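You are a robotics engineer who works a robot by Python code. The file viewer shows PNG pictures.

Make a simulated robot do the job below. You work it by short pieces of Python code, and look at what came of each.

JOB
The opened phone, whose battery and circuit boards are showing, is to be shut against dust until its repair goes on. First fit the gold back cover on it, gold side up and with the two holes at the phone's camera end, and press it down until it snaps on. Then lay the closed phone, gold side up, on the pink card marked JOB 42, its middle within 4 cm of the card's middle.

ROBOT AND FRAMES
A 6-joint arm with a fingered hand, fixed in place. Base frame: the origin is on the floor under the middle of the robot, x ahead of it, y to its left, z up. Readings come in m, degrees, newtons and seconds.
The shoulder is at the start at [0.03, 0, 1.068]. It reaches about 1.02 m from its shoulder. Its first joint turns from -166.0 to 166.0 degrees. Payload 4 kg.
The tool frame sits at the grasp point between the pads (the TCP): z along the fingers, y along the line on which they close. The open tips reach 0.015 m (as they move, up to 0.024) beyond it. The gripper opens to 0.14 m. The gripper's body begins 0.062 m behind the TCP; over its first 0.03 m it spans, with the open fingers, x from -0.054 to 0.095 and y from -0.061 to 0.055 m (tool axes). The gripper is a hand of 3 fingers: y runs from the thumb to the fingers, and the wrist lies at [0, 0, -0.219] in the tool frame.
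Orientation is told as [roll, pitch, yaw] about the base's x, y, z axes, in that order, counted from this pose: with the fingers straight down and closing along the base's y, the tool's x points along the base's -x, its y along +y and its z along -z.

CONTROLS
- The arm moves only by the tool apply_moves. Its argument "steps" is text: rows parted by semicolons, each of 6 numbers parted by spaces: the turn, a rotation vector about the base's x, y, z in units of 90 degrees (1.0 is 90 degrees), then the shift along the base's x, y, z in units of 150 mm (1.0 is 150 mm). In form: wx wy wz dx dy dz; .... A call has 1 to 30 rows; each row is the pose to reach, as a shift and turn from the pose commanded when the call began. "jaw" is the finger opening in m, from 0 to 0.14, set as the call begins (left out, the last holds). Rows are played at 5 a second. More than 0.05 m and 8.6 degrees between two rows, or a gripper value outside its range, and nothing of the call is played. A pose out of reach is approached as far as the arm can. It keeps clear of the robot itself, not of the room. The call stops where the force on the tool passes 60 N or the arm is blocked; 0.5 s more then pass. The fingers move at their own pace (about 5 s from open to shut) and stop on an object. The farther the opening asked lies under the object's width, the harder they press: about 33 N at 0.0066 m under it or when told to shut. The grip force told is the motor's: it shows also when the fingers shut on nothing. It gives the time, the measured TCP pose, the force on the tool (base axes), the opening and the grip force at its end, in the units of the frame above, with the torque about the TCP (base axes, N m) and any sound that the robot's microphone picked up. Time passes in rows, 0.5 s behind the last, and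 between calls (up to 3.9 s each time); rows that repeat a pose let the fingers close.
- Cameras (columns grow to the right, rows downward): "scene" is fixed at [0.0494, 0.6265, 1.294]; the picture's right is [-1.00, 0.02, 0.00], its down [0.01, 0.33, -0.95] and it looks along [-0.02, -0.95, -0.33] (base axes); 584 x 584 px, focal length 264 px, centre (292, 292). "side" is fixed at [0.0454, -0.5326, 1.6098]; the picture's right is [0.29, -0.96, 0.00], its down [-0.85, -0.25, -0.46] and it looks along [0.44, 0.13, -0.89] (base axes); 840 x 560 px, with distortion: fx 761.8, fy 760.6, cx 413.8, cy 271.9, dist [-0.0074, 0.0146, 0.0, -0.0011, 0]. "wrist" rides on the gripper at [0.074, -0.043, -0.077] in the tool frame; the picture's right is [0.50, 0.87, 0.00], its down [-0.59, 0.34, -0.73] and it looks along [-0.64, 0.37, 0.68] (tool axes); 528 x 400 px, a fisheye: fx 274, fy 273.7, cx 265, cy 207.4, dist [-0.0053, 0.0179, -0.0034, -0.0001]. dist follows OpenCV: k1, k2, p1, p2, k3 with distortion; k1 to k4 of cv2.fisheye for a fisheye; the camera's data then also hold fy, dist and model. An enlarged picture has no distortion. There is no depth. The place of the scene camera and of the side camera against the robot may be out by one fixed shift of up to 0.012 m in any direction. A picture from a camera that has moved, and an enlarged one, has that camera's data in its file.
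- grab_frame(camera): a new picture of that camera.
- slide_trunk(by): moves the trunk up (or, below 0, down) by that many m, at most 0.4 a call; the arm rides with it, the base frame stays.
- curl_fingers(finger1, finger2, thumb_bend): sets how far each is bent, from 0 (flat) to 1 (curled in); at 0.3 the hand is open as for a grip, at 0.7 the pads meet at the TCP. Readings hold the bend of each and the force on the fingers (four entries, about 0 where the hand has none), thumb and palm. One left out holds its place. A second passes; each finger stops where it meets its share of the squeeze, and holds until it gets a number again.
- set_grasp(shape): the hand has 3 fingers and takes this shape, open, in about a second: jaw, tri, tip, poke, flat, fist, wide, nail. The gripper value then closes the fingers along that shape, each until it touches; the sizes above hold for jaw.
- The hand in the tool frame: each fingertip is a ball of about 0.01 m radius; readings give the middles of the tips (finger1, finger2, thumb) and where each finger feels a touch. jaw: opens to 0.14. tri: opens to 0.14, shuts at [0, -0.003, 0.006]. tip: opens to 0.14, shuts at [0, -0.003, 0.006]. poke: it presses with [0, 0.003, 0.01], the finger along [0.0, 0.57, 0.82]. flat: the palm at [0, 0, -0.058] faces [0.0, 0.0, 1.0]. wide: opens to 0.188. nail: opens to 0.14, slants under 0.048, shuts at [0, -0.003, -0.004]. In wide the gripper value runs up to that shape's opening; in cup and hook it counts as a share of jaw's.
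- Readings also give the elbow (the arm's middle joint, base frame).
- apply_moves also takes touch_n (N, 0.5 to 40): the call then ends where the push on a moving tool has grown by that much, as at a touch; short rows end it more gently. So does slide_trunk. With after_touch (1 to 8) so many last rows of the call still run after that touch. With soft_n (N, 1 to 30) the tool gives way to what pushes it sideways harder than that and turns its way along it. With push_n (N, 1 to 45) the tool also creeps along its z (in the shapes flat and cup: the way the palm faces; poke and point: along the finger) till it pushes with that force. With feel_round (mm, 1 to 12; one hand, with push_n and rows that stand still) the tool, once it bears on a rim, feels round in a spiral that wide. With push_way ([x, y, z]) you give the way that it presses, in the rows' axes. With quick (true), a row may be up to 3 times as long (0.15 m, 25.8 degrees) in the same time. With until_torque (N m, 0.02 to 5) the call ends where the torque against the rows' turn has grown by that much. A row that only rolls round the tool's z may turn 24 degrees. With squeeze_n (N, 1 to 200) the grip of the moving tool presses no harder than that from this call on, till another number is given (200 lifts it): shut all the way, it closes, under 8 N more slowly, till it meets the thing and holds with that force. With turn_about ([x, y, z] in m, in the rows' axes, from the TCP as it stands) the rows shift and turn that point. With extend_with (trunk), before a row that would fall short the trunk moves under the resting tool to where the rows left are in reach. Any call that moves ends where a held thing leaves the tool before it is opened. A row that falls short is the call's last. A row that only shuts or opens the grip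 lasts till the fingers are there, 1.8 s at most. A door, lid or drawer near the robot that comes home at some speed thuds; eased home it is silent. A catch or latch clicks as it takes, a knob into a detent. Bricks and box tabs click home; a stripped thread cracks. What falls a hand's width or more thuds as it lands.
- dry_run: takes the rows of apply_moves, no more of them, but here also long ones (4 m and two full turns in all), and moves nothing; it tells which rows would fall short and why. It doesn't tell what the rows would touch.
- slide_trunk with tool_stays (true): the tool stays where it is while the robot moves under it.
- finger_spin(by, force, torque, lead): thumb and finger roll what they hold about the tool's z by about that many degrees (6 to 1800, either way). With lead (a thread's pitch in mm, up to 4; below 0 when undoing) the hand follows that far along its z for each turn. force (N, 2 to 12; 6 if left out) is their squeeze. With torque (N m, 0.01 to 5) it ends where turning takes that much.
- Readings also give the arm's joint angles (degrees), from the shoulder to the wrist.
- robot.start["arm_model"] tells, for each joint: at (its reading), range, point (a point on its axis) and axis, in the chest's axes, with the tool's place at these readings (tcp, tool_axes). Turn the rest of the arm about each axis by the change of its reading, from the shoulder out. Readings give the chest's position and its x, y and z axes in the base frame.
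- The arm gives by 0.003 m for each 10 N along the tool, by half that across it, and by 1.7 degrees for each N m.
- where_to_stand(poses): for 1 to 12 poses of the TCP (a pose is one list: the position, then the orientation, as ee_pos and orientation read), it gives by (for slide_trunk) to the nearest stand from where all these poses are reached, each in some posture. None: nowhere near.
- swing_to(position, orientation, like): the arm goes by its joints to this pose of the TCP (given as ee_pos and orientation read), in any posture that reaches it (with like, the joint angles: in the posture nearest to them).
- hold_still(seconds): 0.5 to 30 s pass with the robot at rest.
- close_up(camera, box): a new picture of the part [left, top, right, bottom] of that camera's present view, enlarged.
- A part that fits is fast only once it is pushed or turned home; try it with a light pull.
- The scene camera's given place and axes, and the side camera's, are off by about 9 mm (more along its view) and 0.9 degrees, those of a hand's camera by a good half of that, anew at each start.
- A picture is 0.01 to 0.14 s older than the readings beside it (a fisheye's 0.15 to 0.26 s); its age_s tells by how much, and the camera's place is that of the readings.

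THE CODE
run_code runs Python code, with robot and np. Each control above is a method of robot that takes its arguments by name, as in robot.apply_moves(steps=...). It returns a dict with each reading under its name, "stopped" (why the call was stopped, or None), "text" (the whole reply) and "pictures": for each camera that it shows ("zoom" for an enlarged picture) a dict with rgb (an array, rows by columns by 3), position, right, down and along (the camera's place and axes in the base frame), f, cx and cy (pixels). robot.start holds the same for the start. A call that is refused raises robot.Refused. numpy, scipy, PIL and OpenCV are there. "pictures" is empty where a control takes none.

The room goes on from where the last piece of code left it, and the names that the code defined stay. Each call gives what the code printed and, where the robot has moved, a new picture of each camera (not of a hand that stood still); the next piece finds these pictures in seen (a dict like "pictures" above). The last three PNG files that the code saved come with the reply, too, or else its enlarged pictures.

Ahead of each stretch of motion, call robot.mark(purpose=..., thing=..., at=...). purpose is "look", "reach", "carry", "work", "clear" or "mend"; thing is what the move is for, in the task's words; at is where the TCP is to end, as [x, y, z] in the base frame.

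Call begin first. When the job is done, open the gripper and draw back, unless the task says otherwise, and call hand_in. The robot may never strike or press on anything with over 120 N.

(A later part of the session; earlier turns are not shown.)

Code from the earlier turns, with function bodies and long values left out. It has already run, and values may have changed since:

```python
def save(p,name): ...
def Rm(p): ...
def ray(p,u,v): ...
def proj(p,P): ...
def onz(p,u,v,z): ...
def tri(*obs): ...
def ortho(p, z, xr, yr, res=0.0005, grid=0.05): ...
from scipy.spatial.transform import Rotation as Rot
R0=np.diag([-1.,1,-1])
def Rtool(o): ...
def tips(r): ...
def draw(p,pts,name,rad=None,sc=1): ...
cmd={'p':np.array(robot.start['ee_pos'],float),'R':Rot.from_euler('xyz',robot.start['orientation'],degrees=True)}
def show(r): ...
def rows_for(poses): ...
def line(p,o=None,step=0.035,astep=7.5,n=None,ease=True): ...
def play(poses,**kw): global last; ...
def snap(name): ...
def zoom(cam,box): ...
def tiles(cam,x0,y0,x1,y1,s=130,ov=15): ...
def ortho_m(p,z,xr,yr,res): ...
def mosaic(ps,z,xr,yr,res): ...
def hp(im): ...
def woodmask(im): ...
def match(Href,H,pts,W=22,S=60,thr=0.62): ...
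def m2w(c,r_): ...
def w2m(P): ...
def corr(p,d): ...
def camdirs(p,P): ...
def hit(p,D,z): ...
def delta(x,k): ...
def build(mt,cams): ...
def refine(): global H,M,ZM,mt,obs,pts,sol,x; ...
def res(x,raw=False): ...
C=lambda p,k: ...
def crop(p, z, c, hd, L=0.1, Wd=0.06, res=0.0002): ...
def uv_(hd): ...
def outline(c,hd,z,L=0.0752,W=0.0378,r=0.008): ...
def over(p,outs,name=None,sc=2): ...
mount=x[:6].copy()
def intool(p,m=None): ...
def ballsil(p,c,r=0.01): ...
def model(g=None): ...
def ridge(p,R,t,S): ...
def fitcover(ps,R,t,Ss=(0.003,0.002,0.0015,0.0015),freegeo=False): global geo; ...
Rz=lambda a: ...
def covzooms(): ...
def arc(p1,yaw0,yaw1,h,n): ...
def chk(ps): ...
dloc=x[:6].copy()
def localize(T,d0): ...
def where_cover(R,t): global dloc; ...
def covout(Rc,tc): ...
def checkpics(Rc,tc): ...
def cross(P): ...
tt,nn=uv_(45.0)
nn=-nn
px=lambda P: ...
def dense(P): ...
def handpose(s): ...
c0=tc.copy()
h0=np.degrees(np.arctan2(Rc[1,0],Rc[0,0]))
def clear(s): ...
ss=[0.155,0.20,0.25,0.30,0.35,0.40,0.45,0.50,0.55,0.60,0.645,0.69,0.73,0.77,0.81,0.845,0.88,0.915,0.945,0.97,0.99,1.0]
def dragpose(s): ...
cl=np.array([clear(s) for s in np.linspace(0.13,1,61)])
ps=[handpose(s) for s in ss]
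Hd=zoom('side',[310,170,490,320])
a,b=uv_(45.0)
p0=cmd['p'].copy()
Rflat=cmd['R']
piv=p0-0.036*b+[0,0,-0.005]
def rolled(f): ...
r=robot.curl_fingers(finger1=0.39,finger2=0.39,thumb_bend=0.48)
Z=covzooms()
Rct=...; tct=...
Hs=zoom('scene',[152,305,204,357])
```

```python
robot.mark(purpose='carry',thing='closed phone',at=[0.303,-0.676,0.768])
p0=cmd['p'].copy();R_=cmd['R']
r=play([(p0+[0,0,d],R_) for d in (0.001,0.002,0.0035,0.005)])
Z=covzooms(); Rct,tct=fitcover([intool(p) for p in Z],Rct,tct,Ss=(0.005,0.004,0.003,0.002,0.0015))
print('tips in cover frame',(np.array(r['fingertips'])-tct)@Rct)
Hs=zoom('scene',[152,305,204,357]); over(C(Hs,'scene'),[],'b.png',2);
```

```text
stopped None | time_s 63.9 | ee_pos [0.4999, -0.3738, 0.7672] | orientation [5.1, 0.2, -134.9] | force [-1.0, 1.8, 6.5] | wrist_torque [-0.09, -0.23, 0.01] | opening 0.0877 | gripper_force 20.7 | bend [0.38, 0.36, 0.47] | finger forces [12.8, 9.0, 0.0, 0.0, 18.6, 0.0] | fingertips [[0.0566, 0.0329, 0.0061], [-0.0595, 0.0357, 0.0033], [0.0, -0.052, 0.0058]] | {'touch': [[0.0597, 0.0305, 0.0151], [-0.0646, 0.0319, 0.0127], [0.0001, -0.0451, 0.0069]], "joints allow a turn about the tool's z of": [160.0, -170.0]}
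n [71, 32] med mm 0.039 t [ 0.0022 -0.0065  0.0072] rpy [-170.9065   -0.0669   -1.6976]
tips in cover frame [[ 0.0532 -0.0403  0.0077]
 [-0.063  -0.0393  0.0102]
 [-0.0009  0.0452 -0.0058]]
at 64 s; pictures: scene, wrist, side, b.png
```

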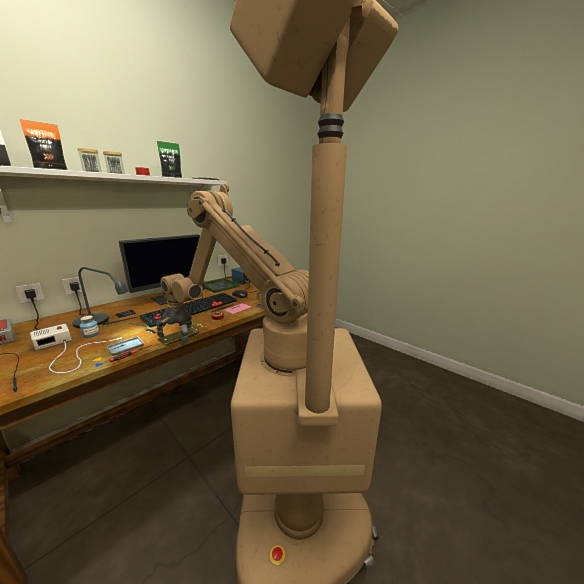

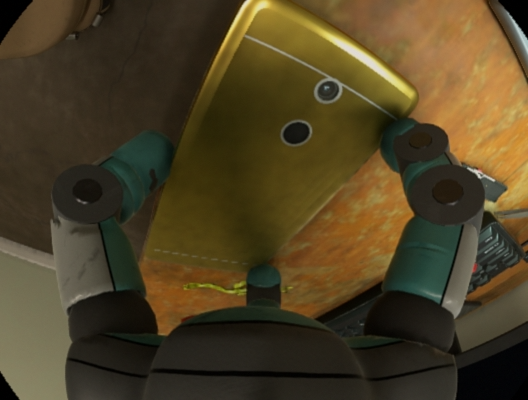

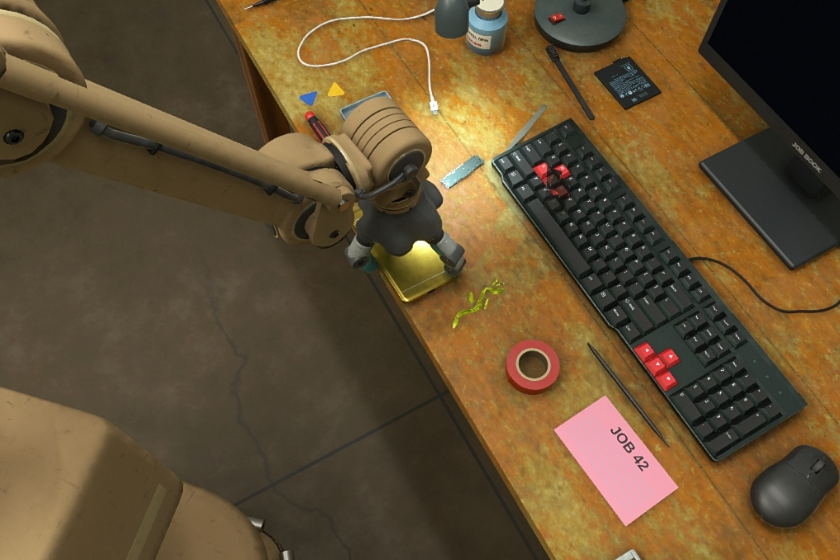

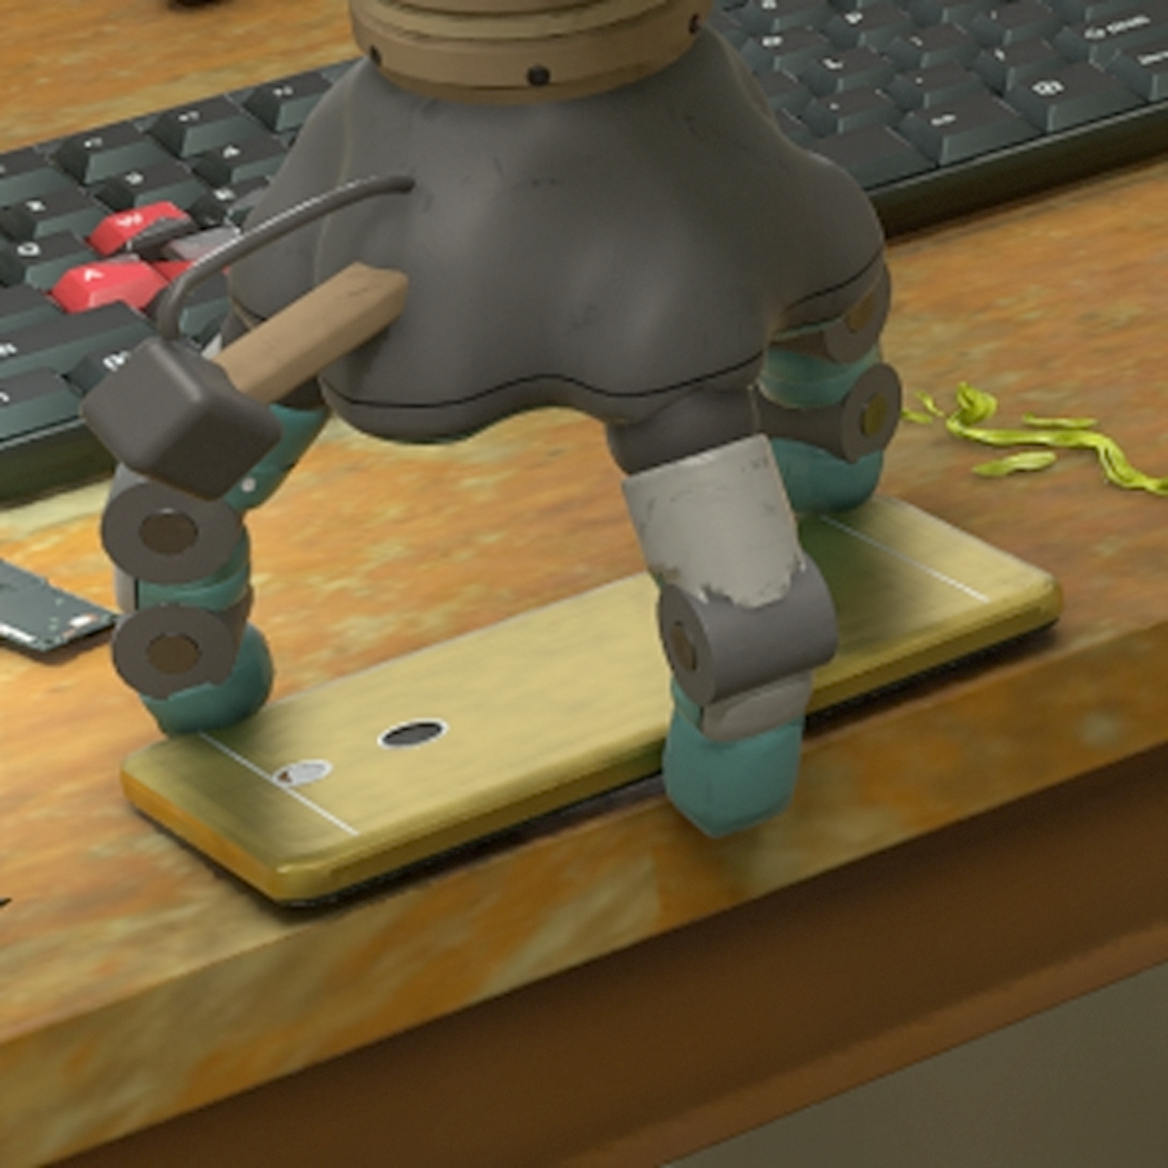

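```python
E1=zoom('wrist',[270,60,360,160]); over(E1,[],'a.png',2)
E2=zoom('scene',[155,328,181,350]); over(E2,[],'b.png',1.5)
E3=zoom('side',[365,255,465,315]); over(E3,[],'c.png',1.5);
```

```text
at 64 s; pictures: a.png, b.png, c.png
```

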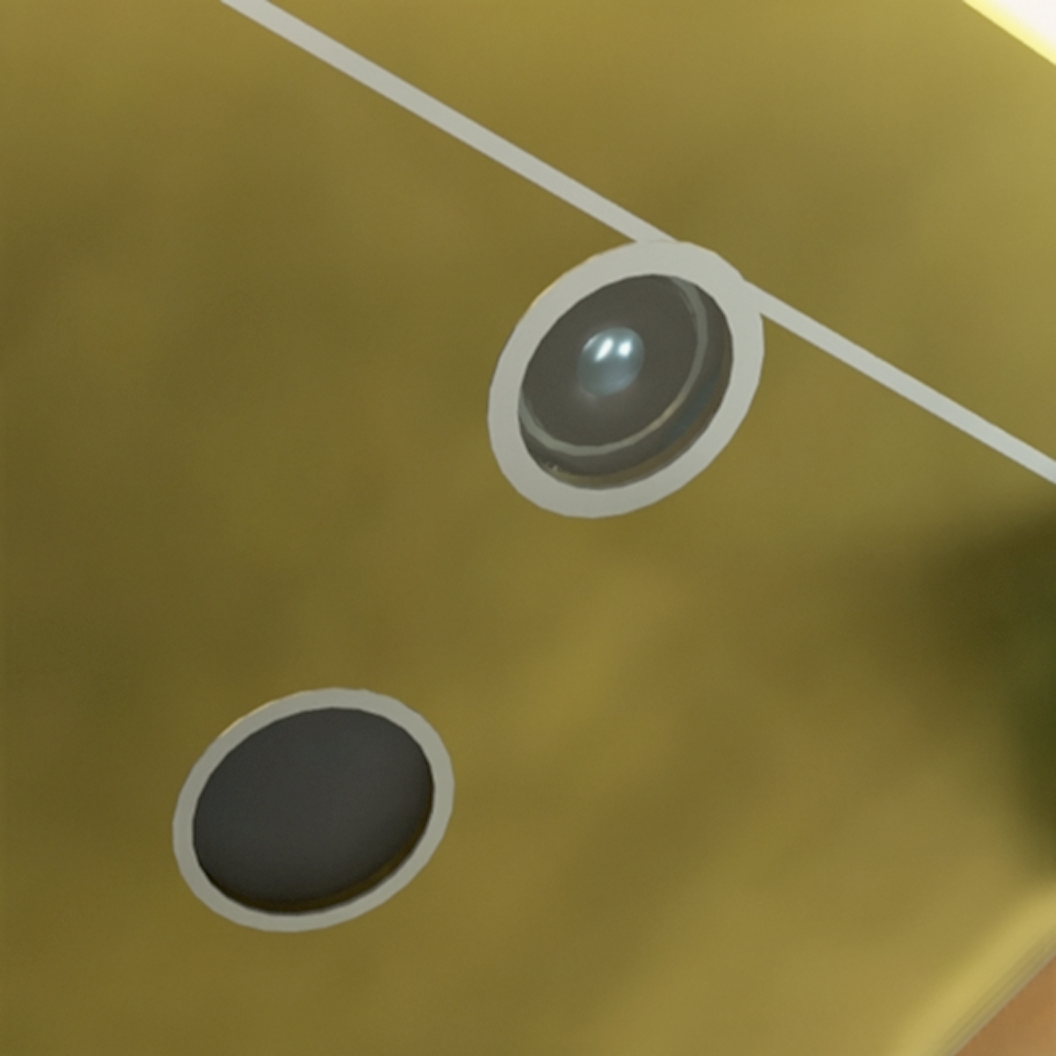

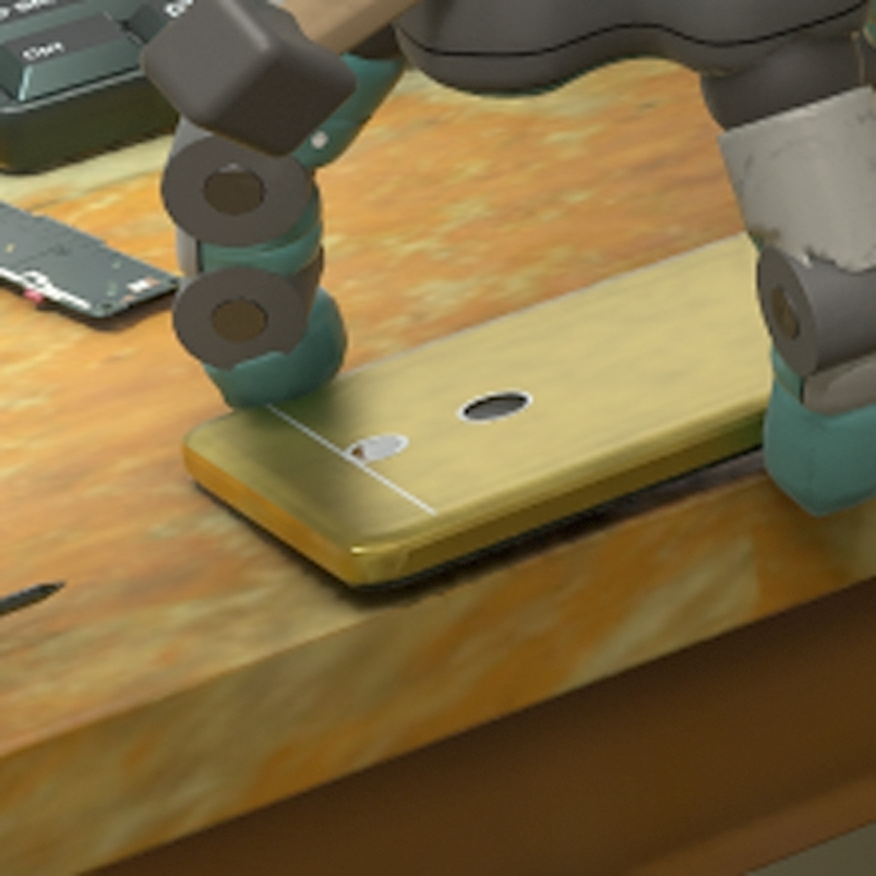

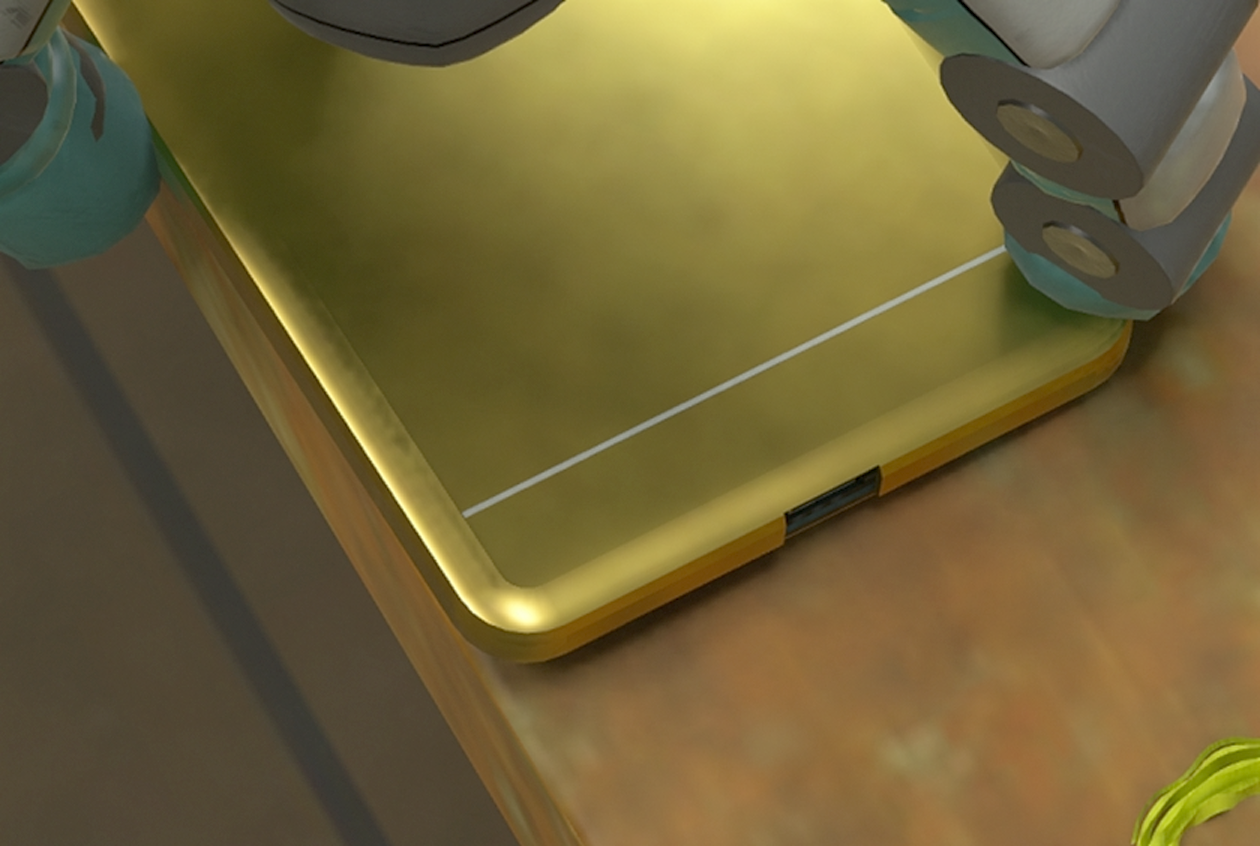

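```python
p0=cmd['p'].copy();R_=cmd['R']; piv=p0-0.034*b+[0,0,-0.008]
def setdown(f):
    Q=Rot.from_rotvec(-np.radians(2.5*f)*a); return piv+Q.apply(p0-piv)+f*0.006*b,Q*R_
robot.mark(purpose='mend',thing='closed phone',at=[float(k) for k in setdown(1)[0]])
r=play([setdown(f) for f in (0.3,0.7,1)])
r=robot.curl_fingers(finger1=0.34,finger2=0.29,thumb_bend=0.40);show(r);last=r
Z=covzooms(); Rct,tct=fitcover([intool(p) for p in Z],Rct,tct,Ss=(0.006,0.004,0.003,0.002,0.0015))
print('tips in cover frame',(np.array(r['fingertips'])-tct)@Rct)
Hs=zoom('scene',[152,305,204,357]); over(C(Hs,'scene'),[],'b.png',2);
```

```text
stopped None | time_s 65.0 | ee_pos [0.4976, -0.3707, 0.7674] | orientation [7.8, 0.3, -134.9] | force [1.7, -2.3, 6.0] | wrist_torque [-0.13, -0.33, -0.07] | opening 0.0877 | gripper_force 23.1 | bend [0.38, 0.37, 0.47] | finger forces [16.1, 11.6, 0.0, 0.0, 18.7, 0.0] | fingertips [[0.0566, 0.0329, 0.0061], [-0.0595, 0.0357, 0.0033], [0.0, -0.052, 0.0058]] | {'touch': [[0.0601, 0.0298, 0.015], [-0.0645, 0.0321, 0.0133], [0.0001, -0.0453, 0.0073]], "joints allow a turn about the tool's z of": [160.0, -170.0]}
stopped None | time_s 66.0 | ee_pos [0.4962, -0.3699, 0.7678] | orientation [8.0, -0.9, -134.6] | force [2.4, 2.2, 11.4] | wrist_torque [-0.67, 0.07, 0.03] | opening 0.1061 | gripper_force 5.1 | bend [0.33, 0.36, 0.38] | finger forces [1.1, 10.7, 0.0, 0.1, 0.0, 0.1] | fingertips [[0.0645, 0.0367, 0.0076], [-0.0597, 0.0342, 0.0085], [-0.0007, -0.0655, 0.0059]] | {'mean force': [1.94, -0.63, 9.54], 'touch': [[0.0634, 0.0318, 0.0157], [-0.06, 0.0323, 0.016], None]}
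n [71, 32] med mm 0.044 t [ 0.0023 -0.006   0.0103] rpy [-171.937     1.0925   -1.0707]
tips in cover frame [[ 0.0614 -0.0432  0.0077]
 [-0.0627 -0.0382  0.0085]
 [-0.0019  0.0596 -0.0039]]
at 66 s; pictures: scene, wrist, side, b.png
```

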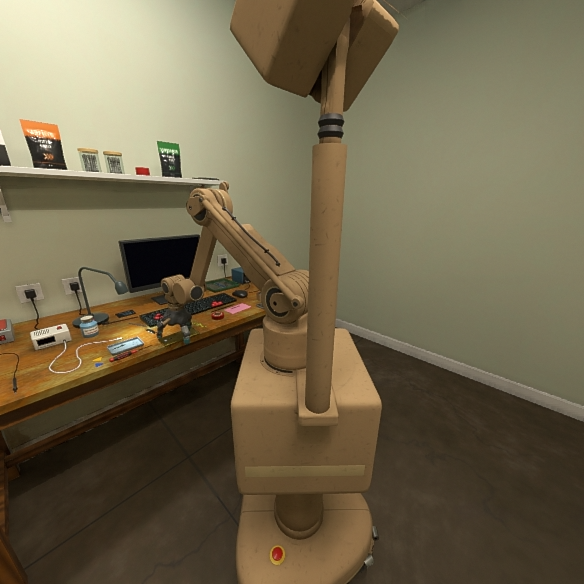

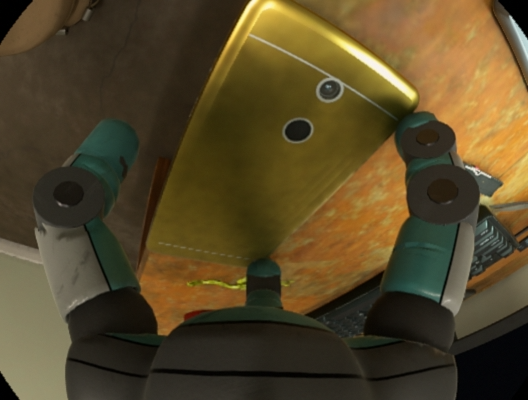

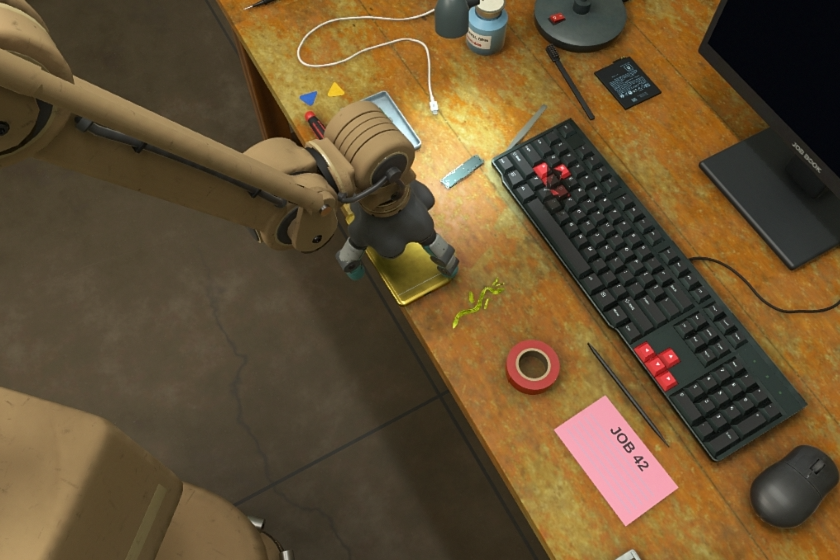

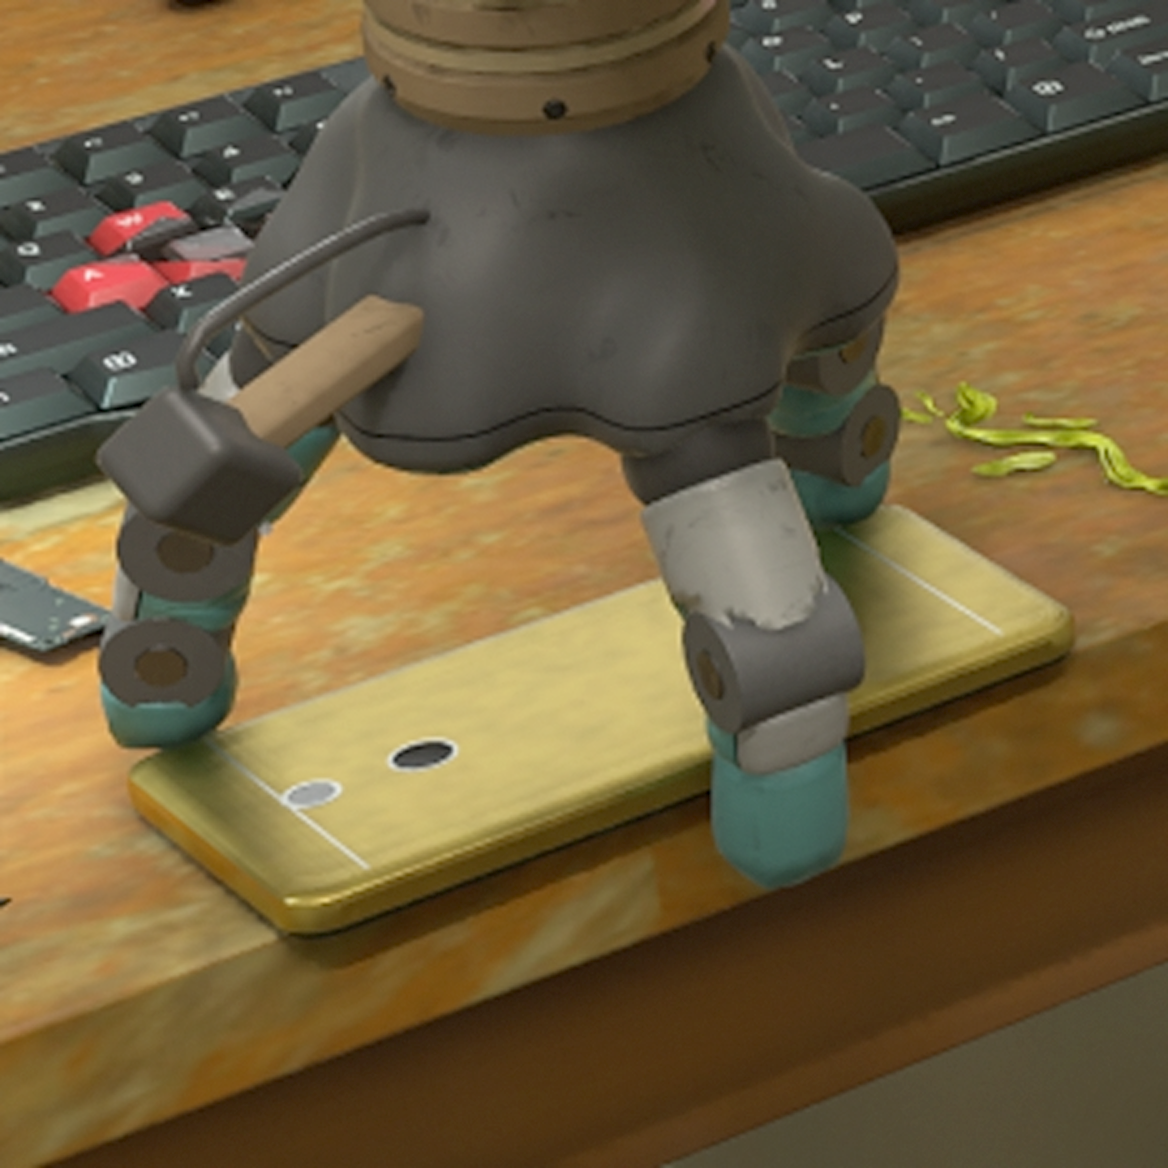

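```python
Hd=zoom('side',[340,230,480,324])
Rc,tc=fitcover([C(Hs,'scene'),C(Hd,'side')],Rz(45.3),dragpose(1)[0]+0.0015*a)
print('s,d',tc@tt,tc@nn-0.577)
off=np.array([0.002,0.005,-0.001])
tilt=lambda deg: Rot.from_rotvec(-np.radians(deg)*a)
g=tc+(0.0463-0.0175)*b+off; g[2]=0.784
robot.mark(purpose='mend',thing='closed phone',at=[float(g[0]),float(g[1]),0.760])
p0=cmd['p'].copy();R_=cmd['R']
r=play([(p0+[0,0,0.004],R_),(p0+[0,0,0.012],tilt(-1.5)*R_),(p0+[0,0,0.02],tilt(-3.5)*R_)])
r=robot.curl_fingers(finger1=0.545,finger2=0.27,thumb_bend=0.545);show(r)
Rg=tilt(4)*Rot.from_euler('z',-74.5,degrees=True)
r=play(line(g,Rg.as_euler('xyz',degrees=True),n=10))
Hs=zoom('scene',[152,305,204,357]); Hd=zoom('side',[340,230,480,324])
Rc,tc=fitcover([C(Hs,'scene'),C(Hd,'side')],Rc,tc,Ss=(0.005,0.004,0.003,0.002,0.0015));print('s,d',tc@tt,tc@nn-0.577)
q=C(Hs,'scene');over(q,[ballsil(q,P-off-[0,0,0.0015]) for P in tips(r)],'b.png',2);
```

```text
n [80, 30] med mm 0.029 t [ 0.4935 -0.3705  0.7584] rpy [-0.1592 -0.0511 46.0505]
s,d 0.08694553873831093 0.03393938154727827
stopped stopped in row 3: the held thing left the tool; the commanded pose is now the measured one | time_s 66.8 | ee_pos [0.4954, -0.3699, 0.7803] | orientation [4.5, 0.0, -134.6] | force [-0.1, -0.6, -0.3] | wrist_torque [-0.01, 0.0, 0.01] | opening 0.1027 | gripper_force 0.0 | bend [0.35, 0.27, 0.39] | finger forces [0.0, 0.0, 0.0, 0.0, 0.1, 0.0] | fingertips [[0.0616, 0.036, 0.0062], [-0.0737, 0.0423, 0.0025], [0.0005, -0.0646, 0.0062]] | {"joints allow a turn about the tool's z of": [160.0, -170.0], 'stopped in row 3': 'the held thing left the tool; the commanded pose is now the measured one'}
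stopped None | time_s 67.8 | ee_pos [0.4957, -0.3699, 0.7802] | orientation [4.4, 0.1, -134.6] | force [0.0, -0.3, 0.1] | wrist_torque [0.01, -0.02, -0.01] | opening 0.0537 | gripper_force 0.1 | bend [0.52, 0.27, 0.54] | finger forces [0.1, 0.1, 0.1, 0.0, 0.0, 0.0] | fingertips [[0.0352, 0.0204, 0.0057], [-0.0729, 0.0419, 0.004], [-0.0002, -0.0393, 0.0065]] | {'mean force': [0.17, -0.19, 0.04]}
stopped None | time_s 70.4 | ee_pos [0.4735, -0.3459, 0.785] | orientation [2.1, -3.4, -74.5] | force [0.5, 0.1, -0.1] | wrist_torque [-0.02, -0.01, 0.01] | opening 0.0519 | gripper_force 0.2 | bend [0.54, 0.27, 0.54] | finger forces [0.0, 0.0, 0.0, 0.0, 0.0, 0.0] | fingertips [[0.0344, 0.0191, 0.0056], [-0.0729, 0.0419, 0.004], [-0.0002, -0.0393, 0.0065]] | {"joints allow a turn about the tool's z of": [220.0, -120.0]}
n [58, 32] med mm 0.012 t [ 0.4936 -0.3707  0.7584] rpy [-0.0005  0.0126 46.1124]
s,d 0.08691453562369554 0.034163692277715874
at 70 s; pictures: scene, wrist, side, b.png
```

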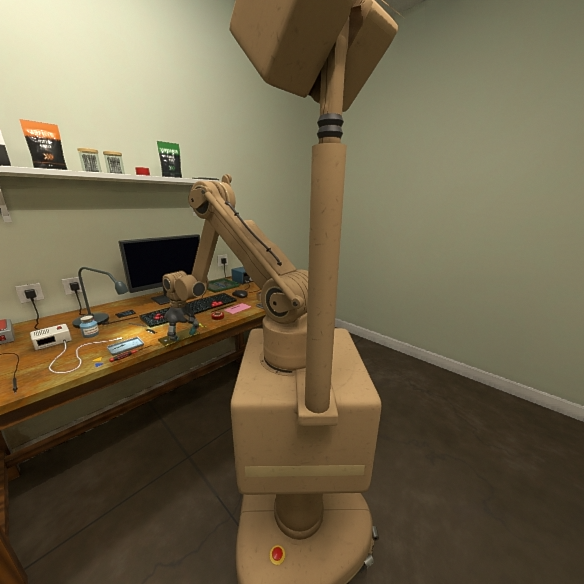

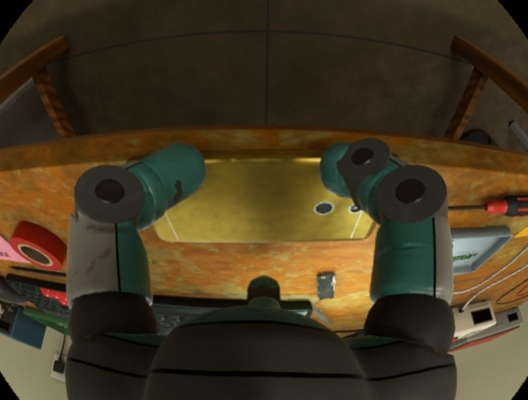

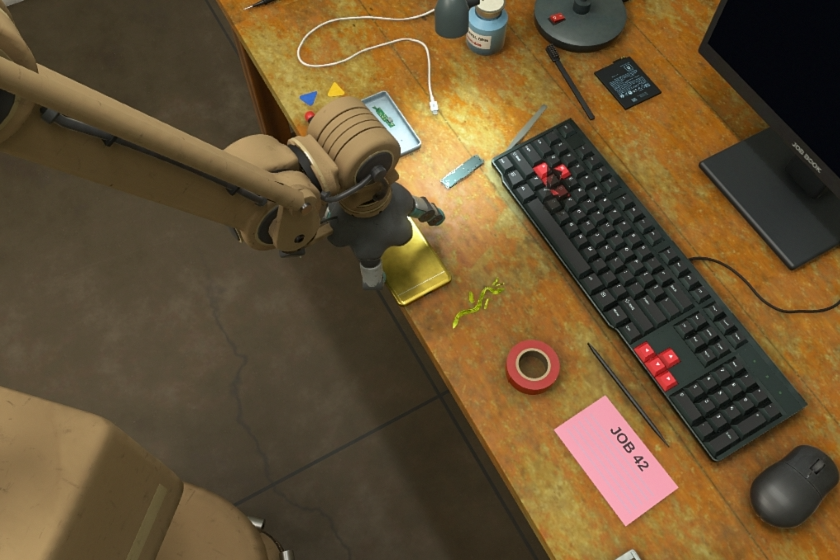

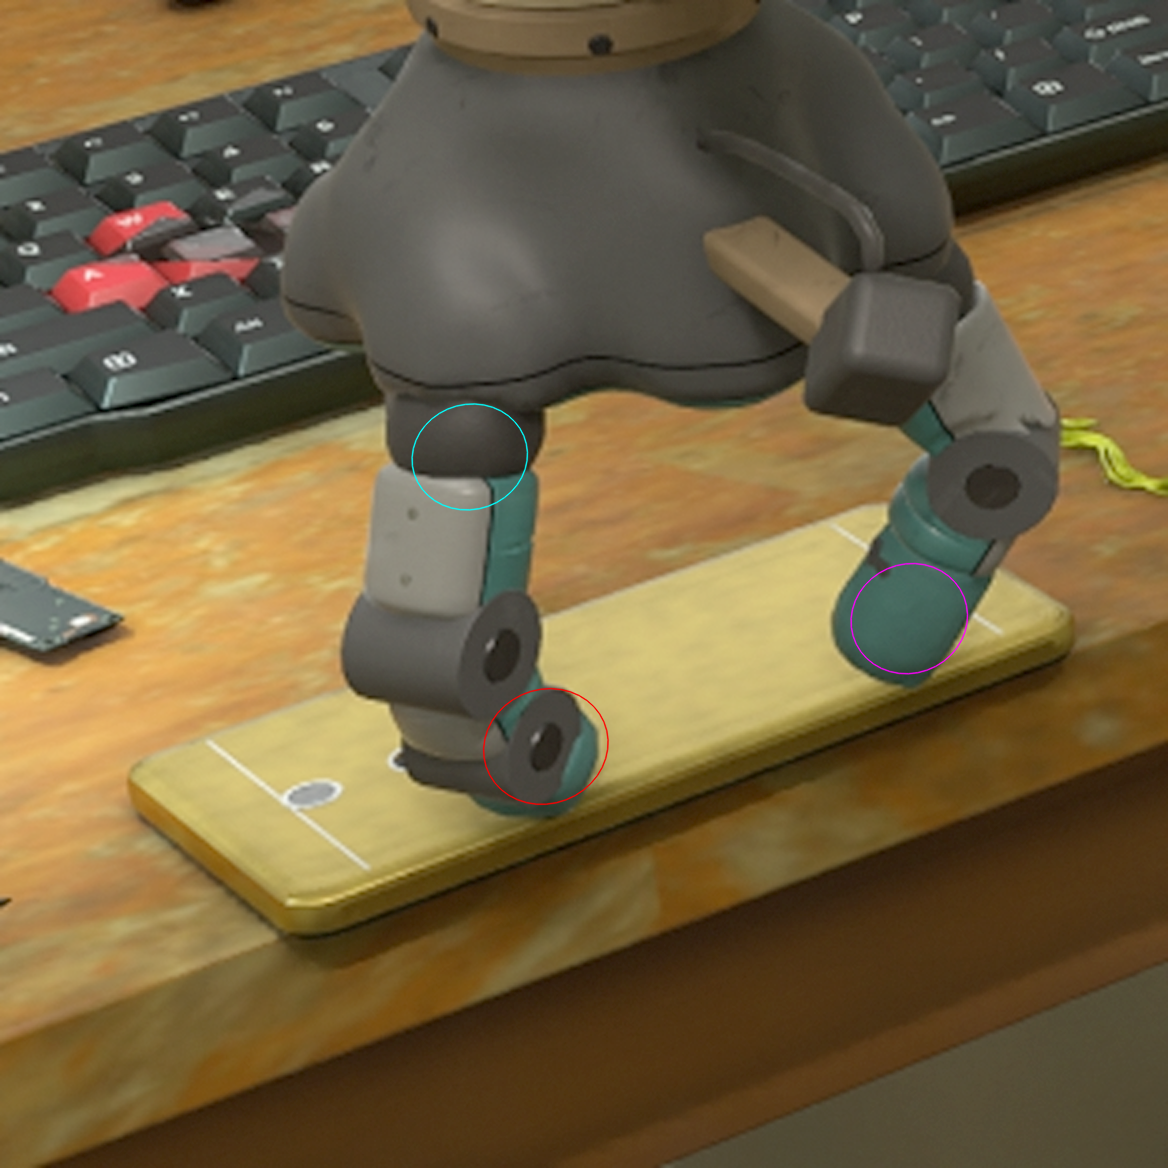

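```python
def covzooms(): return [zoom('wrist',[280,165,400,285]),zoom('wrist',[120,165,240,285])]
Rt=Rtool(r['orientation']); Z=covzooms()
Rct,tct=fitcover([intool(p) for p in Z],Rt.T@Rc,Rt.T@(tc-(np.array(r['ee_pos'])-off)),Ss=(0.005,0.004,0.003,0.002,0.0015))
print('tips in cover frame',(np.array(r['fingertips'])-tct)@Rct)
print('by readings',(tips(r)-off-tc)@Rc)
T=tiles('wrist',20,100,510,320,160); dl=dloc.copy(); dl[3:6]=mount[3:6]-Rm(T[0])@off; dloc=localize(T,dl)
def toolpose(p,d):
    A,B=intool(p),corr(p,d); Rw=Rm(B).T@Rm(A); return Rw,B['position']-Rw@A['position']
Rw,tw=toolpose(T[0],dloc); print(tw,Rot.from_matrix(Rw@R0).as_euler('xyz',degrees=True))
print('by desk',(np.array(r['fingertips'])@Rw.T+tw-tc)@Rc)
W=zoom('wrist',[110,60,420,370]); q=corr(W,dloc); over(q,covout(Rc,tc)+[np.array([0.577*nn-0.0*tt+[0,0,.75],0.577*nn+0.18*tt+[0,0,.75]])],'a.png',2);
```

```text
n [55, 14] med mm 0.039 t [-0.0228  0.0124  0.0279] rpy [-175.9728    0.3501   59.4838]
tips in cover frame [[ 0.0349  0.0474  0.0188]
 [ 0.0001 -0.0563  0.0279]
 [-0.0329  0.0472  0.0183]]
by readings [[ 0.0329  0.0491  0.0207]
 [-0.002  -0.0545  0.0295]
 [-0.035   0.049   0.0197]]
loc 147 0.075 [ 0.2717 -0.6442  0.1707] [-0.0018  0.0004 -0.0013]
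[ 0.4736 -0.3497  0.7846] [  1.9587  -3.3618 -74.98  ]
by desk [[ 0.0354  0.0482  0.0193]
 [-0.0004 -0.0552  0.0279]
 [-0.0325  0.0486  0.0184]]
at 70 s; pictures: a.png
```

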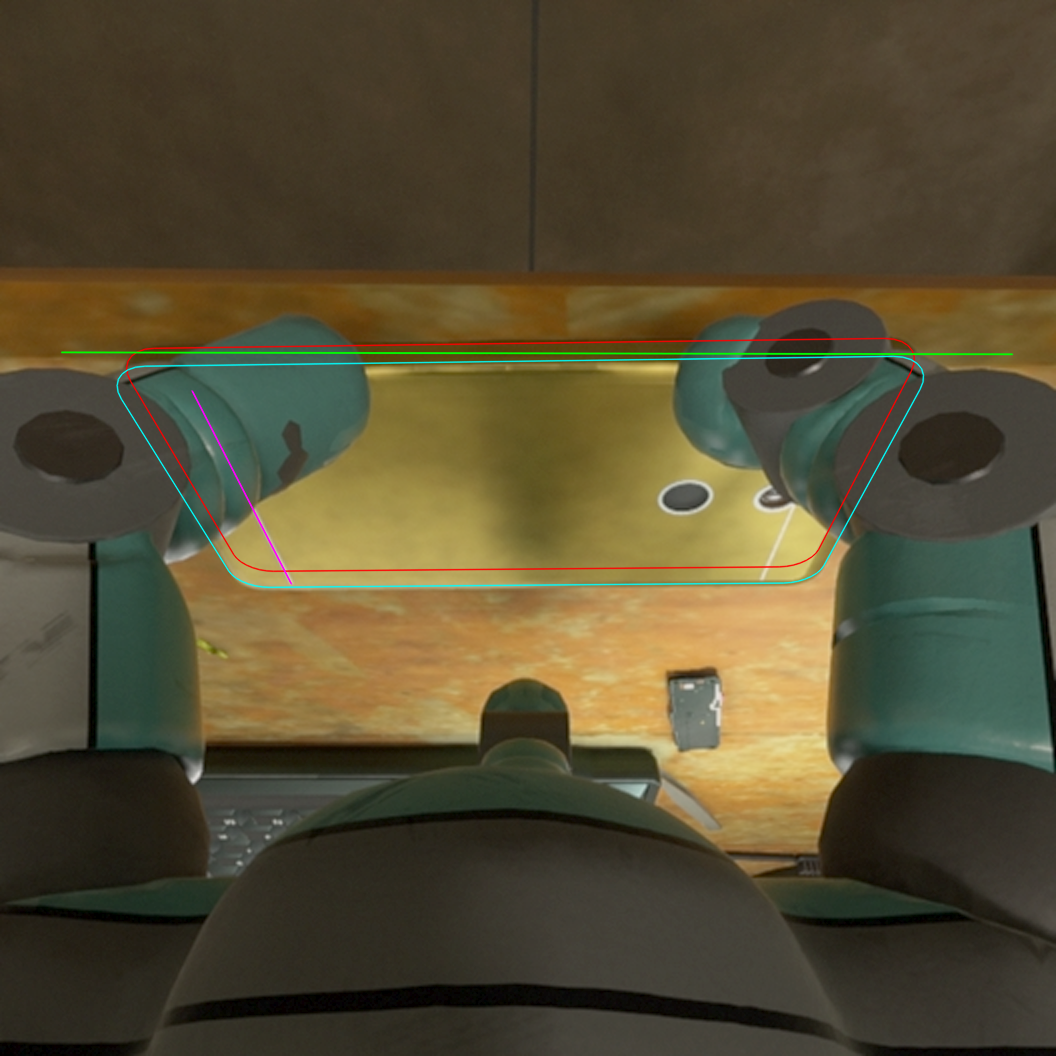

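```python
p0=cmd['p'].copy(); tgt=p0+0.0027*b-0.0008*a+[0,0,-0.0233]; Rg=Rot.from_euler('z',0.6,degrees=True)*cmd['R']
robot.mark(purpose='mend',thing='closed phone',at=[float(k) for k in tgt])
r=play([(np.array([*(p0+(tgt-p0)*f)[:2],p0[2]+(tgt-p0)[2]*g_]),Rg) for f,g_ in ((0.6,0.15),(1,0.4),(1,0.65),(1,0.87),(1,1))],touch_n=6,squeeze_n=28)
if not r['stopped']:
    r=robot.curl_fingers(finger2=0.40);show(r);last=r
    Z=covzooms(); Rct,tct=fitcover([intool(p) for p in Z],Rct,tct+Rt.T@[0,0,0.023],Ss=(0.005,0.004,0.003,0.002,0.0015))
    print('tips in cover frame',(np.array(r['fingertips'])-tct)@Rct)
Hs=zoom('scene',[152,305,204,357]); over(C(Hs,'scene'),[],'b.png',2)
Hd=zoom('side',[340,200,490,320]); over(Hd,[],'a.png',1.5);
```

```text
stopped None | time_s 71.9 | ee_pos [0.4736, -0.3445, 0.7613] | orientation [2.2, -3.5, -73.8] | force [0.3, -0.3, 0.1] | wrist_torque [0.02, 0.01, 0.04] | opening 0.0519 | gripper_force 0.1 | bend [0.54, 0.27, 0.54] | finger forces [0.0, 0.0, 0.0, 0.0, 0.0, 0.0] | fingertips [[0.0344, 0.0191, 0.0056], [-0.0729, 0.0419, 0.004], [-0.0002, -0.0393, 0.0065]] | {"joints allow a turn about the tool's z of": [220.0, -110.0]}
stopped None | time_s 73.1 | ee_pos [0.4736, -0.3448, 0.7613] | orientation [2.2, -3.5, -73.8] | force [-0.1, -0.8, -0.3] | wrist_torque [0.02, 0.0, 0.03] | opening 0.0522 | gripper_force 1.8 | bend [0.54, 0.33, 0.54] | finger forces [0.7, 2.0, 0.0, 0.0, 0.5, 0.0] | fingertips [[0.0344, 0.0191, 0.0056], [-0.0661, 0.0376, 0.0056], [-0.0002, -0.0393, 0.0065]] | {'mean force': [0.1, -0.17, -0.17], 'touch': [[0.0257, 0.0238, 0.0064], [-0.0593, 0.0339, 0.0081], [-0.008, -0.0334, 0.0066]]}
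n [62, 23] med mm 0.045 t [-0.0253  0.013   0.0058] rpy [-176.0037    0.2022   59.8236]
tips in cover frame [[ 0.0353  0.0484 -0.0033]
 [ 0.0008 -0.0475  0.0035]
 [-0.0326  0.0478 -0.0039]]
at 73 s; pictures: scene, wrist, side, b.png, a.png
```

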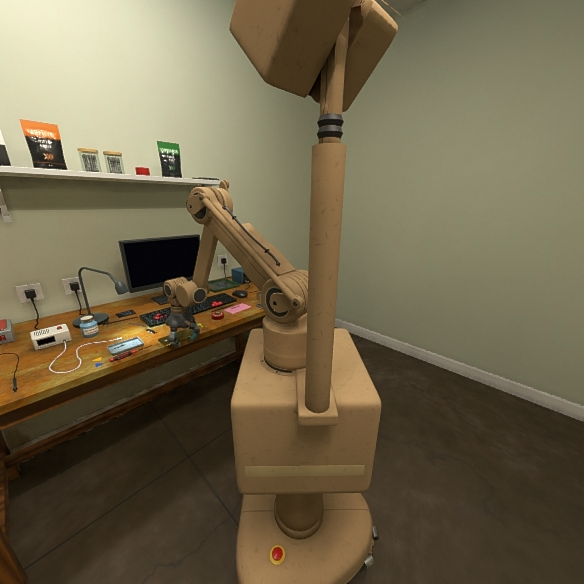

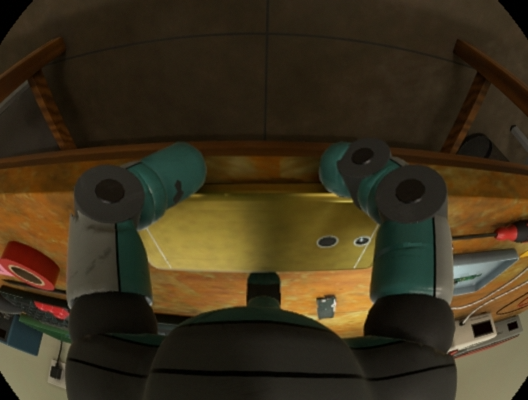

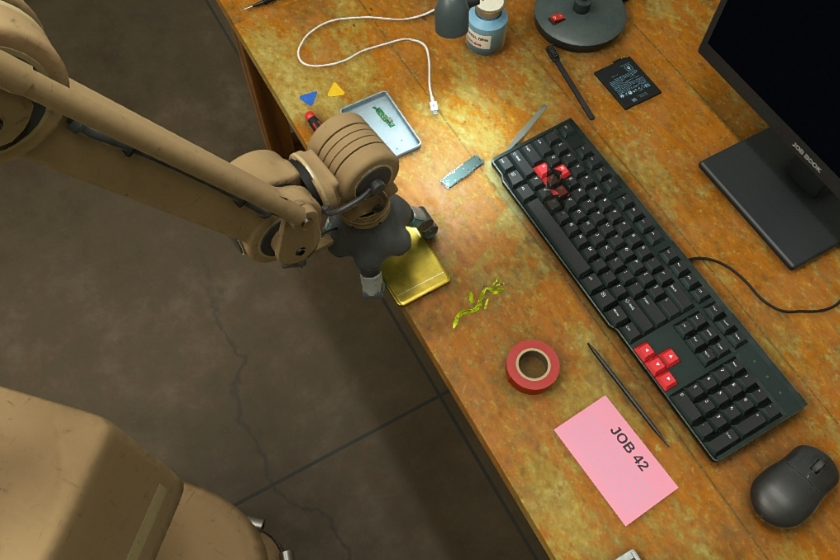

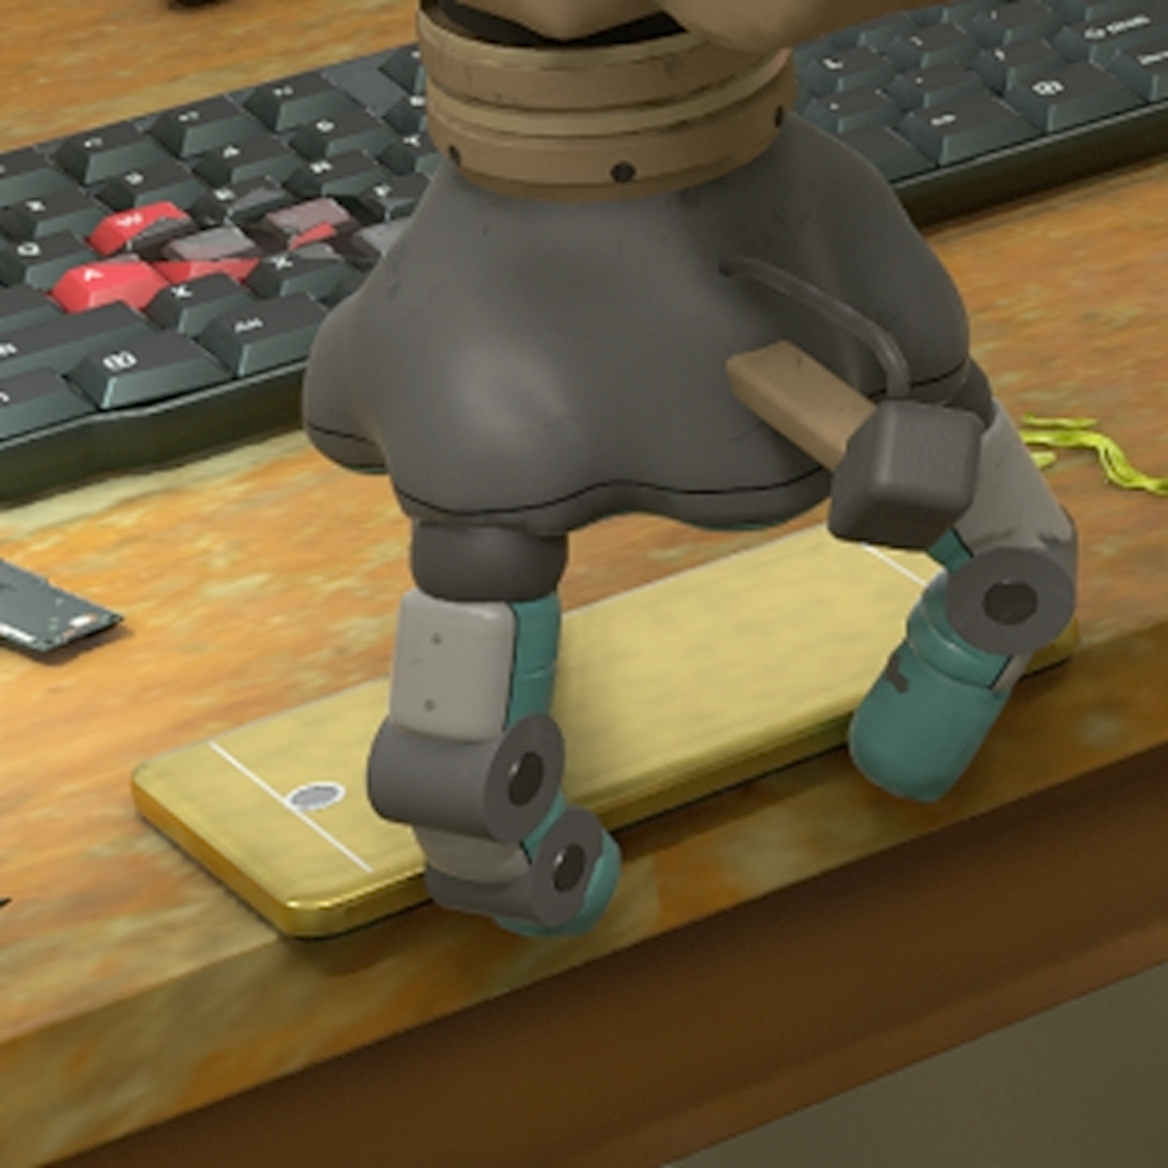

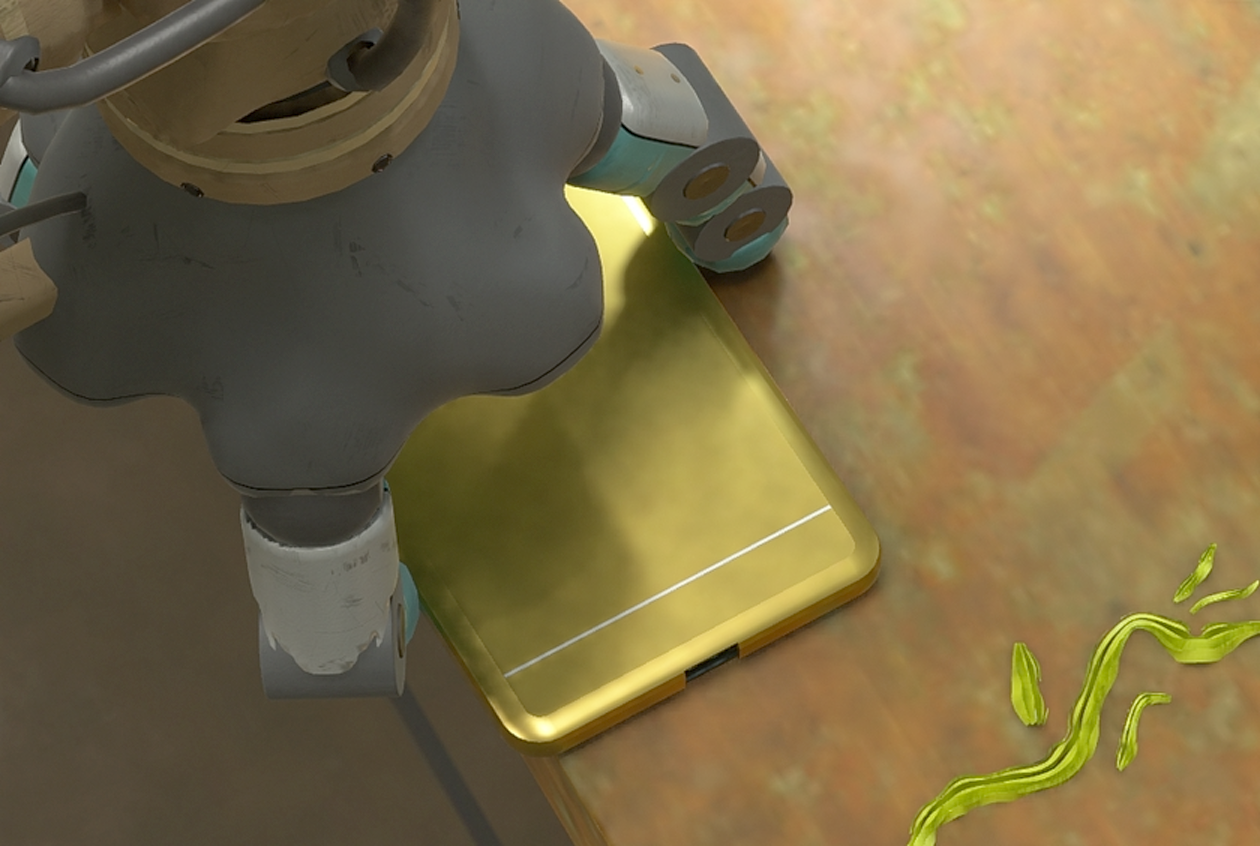

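```python
r=robot.curl_fingers(finger2=0.315);show(r)
r=play(line(cmd['p']+[0,0,-0.0018],n=1))
r=robot.curl_fingers(finger2=0.40);show(r);last=r
Z=covzooms(); Rct,tct=fitcover([intool(p) for p in Z],Rct,tct,Ss=(0.005,0.004,0.003,0.002,0.0015))
print('tips in cover frame',(np.array(r['fingertips'])-tct)@Rct)
Hd=zoom('side',[340,200,490,320]); over(Hd,[],'a.png',1);
```

```text
stopped None | time_s 74.0 | ee_pos [0.4734, -0.3445, 0.7618] | orientation [2.2, -3.6, -74.0] | force [1.0, 0.0, 1.6] | wrist_torque [-0.1, -0.1, 0.0] | opening 0.051 | gripper_force 2.3 | bend [0.54, 0.32, 0.54] | finger forces [1.1, 2.9, 0.0, 0.0, 0.9, 0.0] | fingertips [[0.0329, 0.0197, 0.0049], [-0.0662, 0.0379, 0.0075], [-0.0002, -0.0385, 0.0051]] | {'mean force': [0.1, 0.18, 1.01], 'touch': [[0.0255, 0.0236, 0.0056], [-0.0591, 0.0338, 0.0095], [-0.0087, -0.0328, 0.006]]}
stopped None | time_s 74.5 | ee_pos [0.4734, -0.3445, 0.7609] | orientation [2.3, -3.6, -73.9] | force [0.8, -0.8, 5.3] | wrist_torque [-0.19, -0.2, -0.04] | opening 0.051 | gripper_force 3.3 | bend [0.54, 0.32, 0.54] | finger forces [1.3, 4.3, 0.1, 0.0, 1.0, 0.0] | fingertips [[0.0329, 0.0197, 0.0049], [-0.0659, 0.0383, 0.0076], [-0.0002, -0.0385, 0.0051]] | {'touch': [[0.0242, 0.0237, 0.0057], [-0.0599, 0.0345, 0.0102], [-0.0085, -0.0332, 0.0057]], "joints allow a turn about the tool's z of": [220.0, -110.0]}
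stopped None | time_s 75.7 | ee_pos [0.4719, -0.3433, 0.7596] | orientation [2.1, -3.4, -73.9] | force [-0.2, 0.1, 0.1] | wrist_torque [0.02, 0.0, 0.02] | opening 0.0505 | gripper_force 0.0 | bend [0.54, 0.29, 0.53] | finger forces [0.3, 0.0, 0.1, 0.1, 0.2, 0.0] | fingertips [[0.0331, 0.0188, 0.0058], [-0.0718, 0.0421, 0.0023], [-0.0001, -0.0377, 0.0035]] | {'mean force': [-0.49, 0.31, 1.03], 'touch': [[0.0247, 0.0247, 0.0076], None, None]}
n [59, 24] med mm 0.043 t [-0.0256  0.013   0.0037] rpy [-175.9444    0.2112   60.0072]
tips in cover frame [[ 0.0344  0.0476 -0.0056]
 [ 0.0021 -0.0543  0.0052]
 [-0.0311  0.0473 -0.0031]]
at 76 s; pictures: scene, wrist, side, a.png
```

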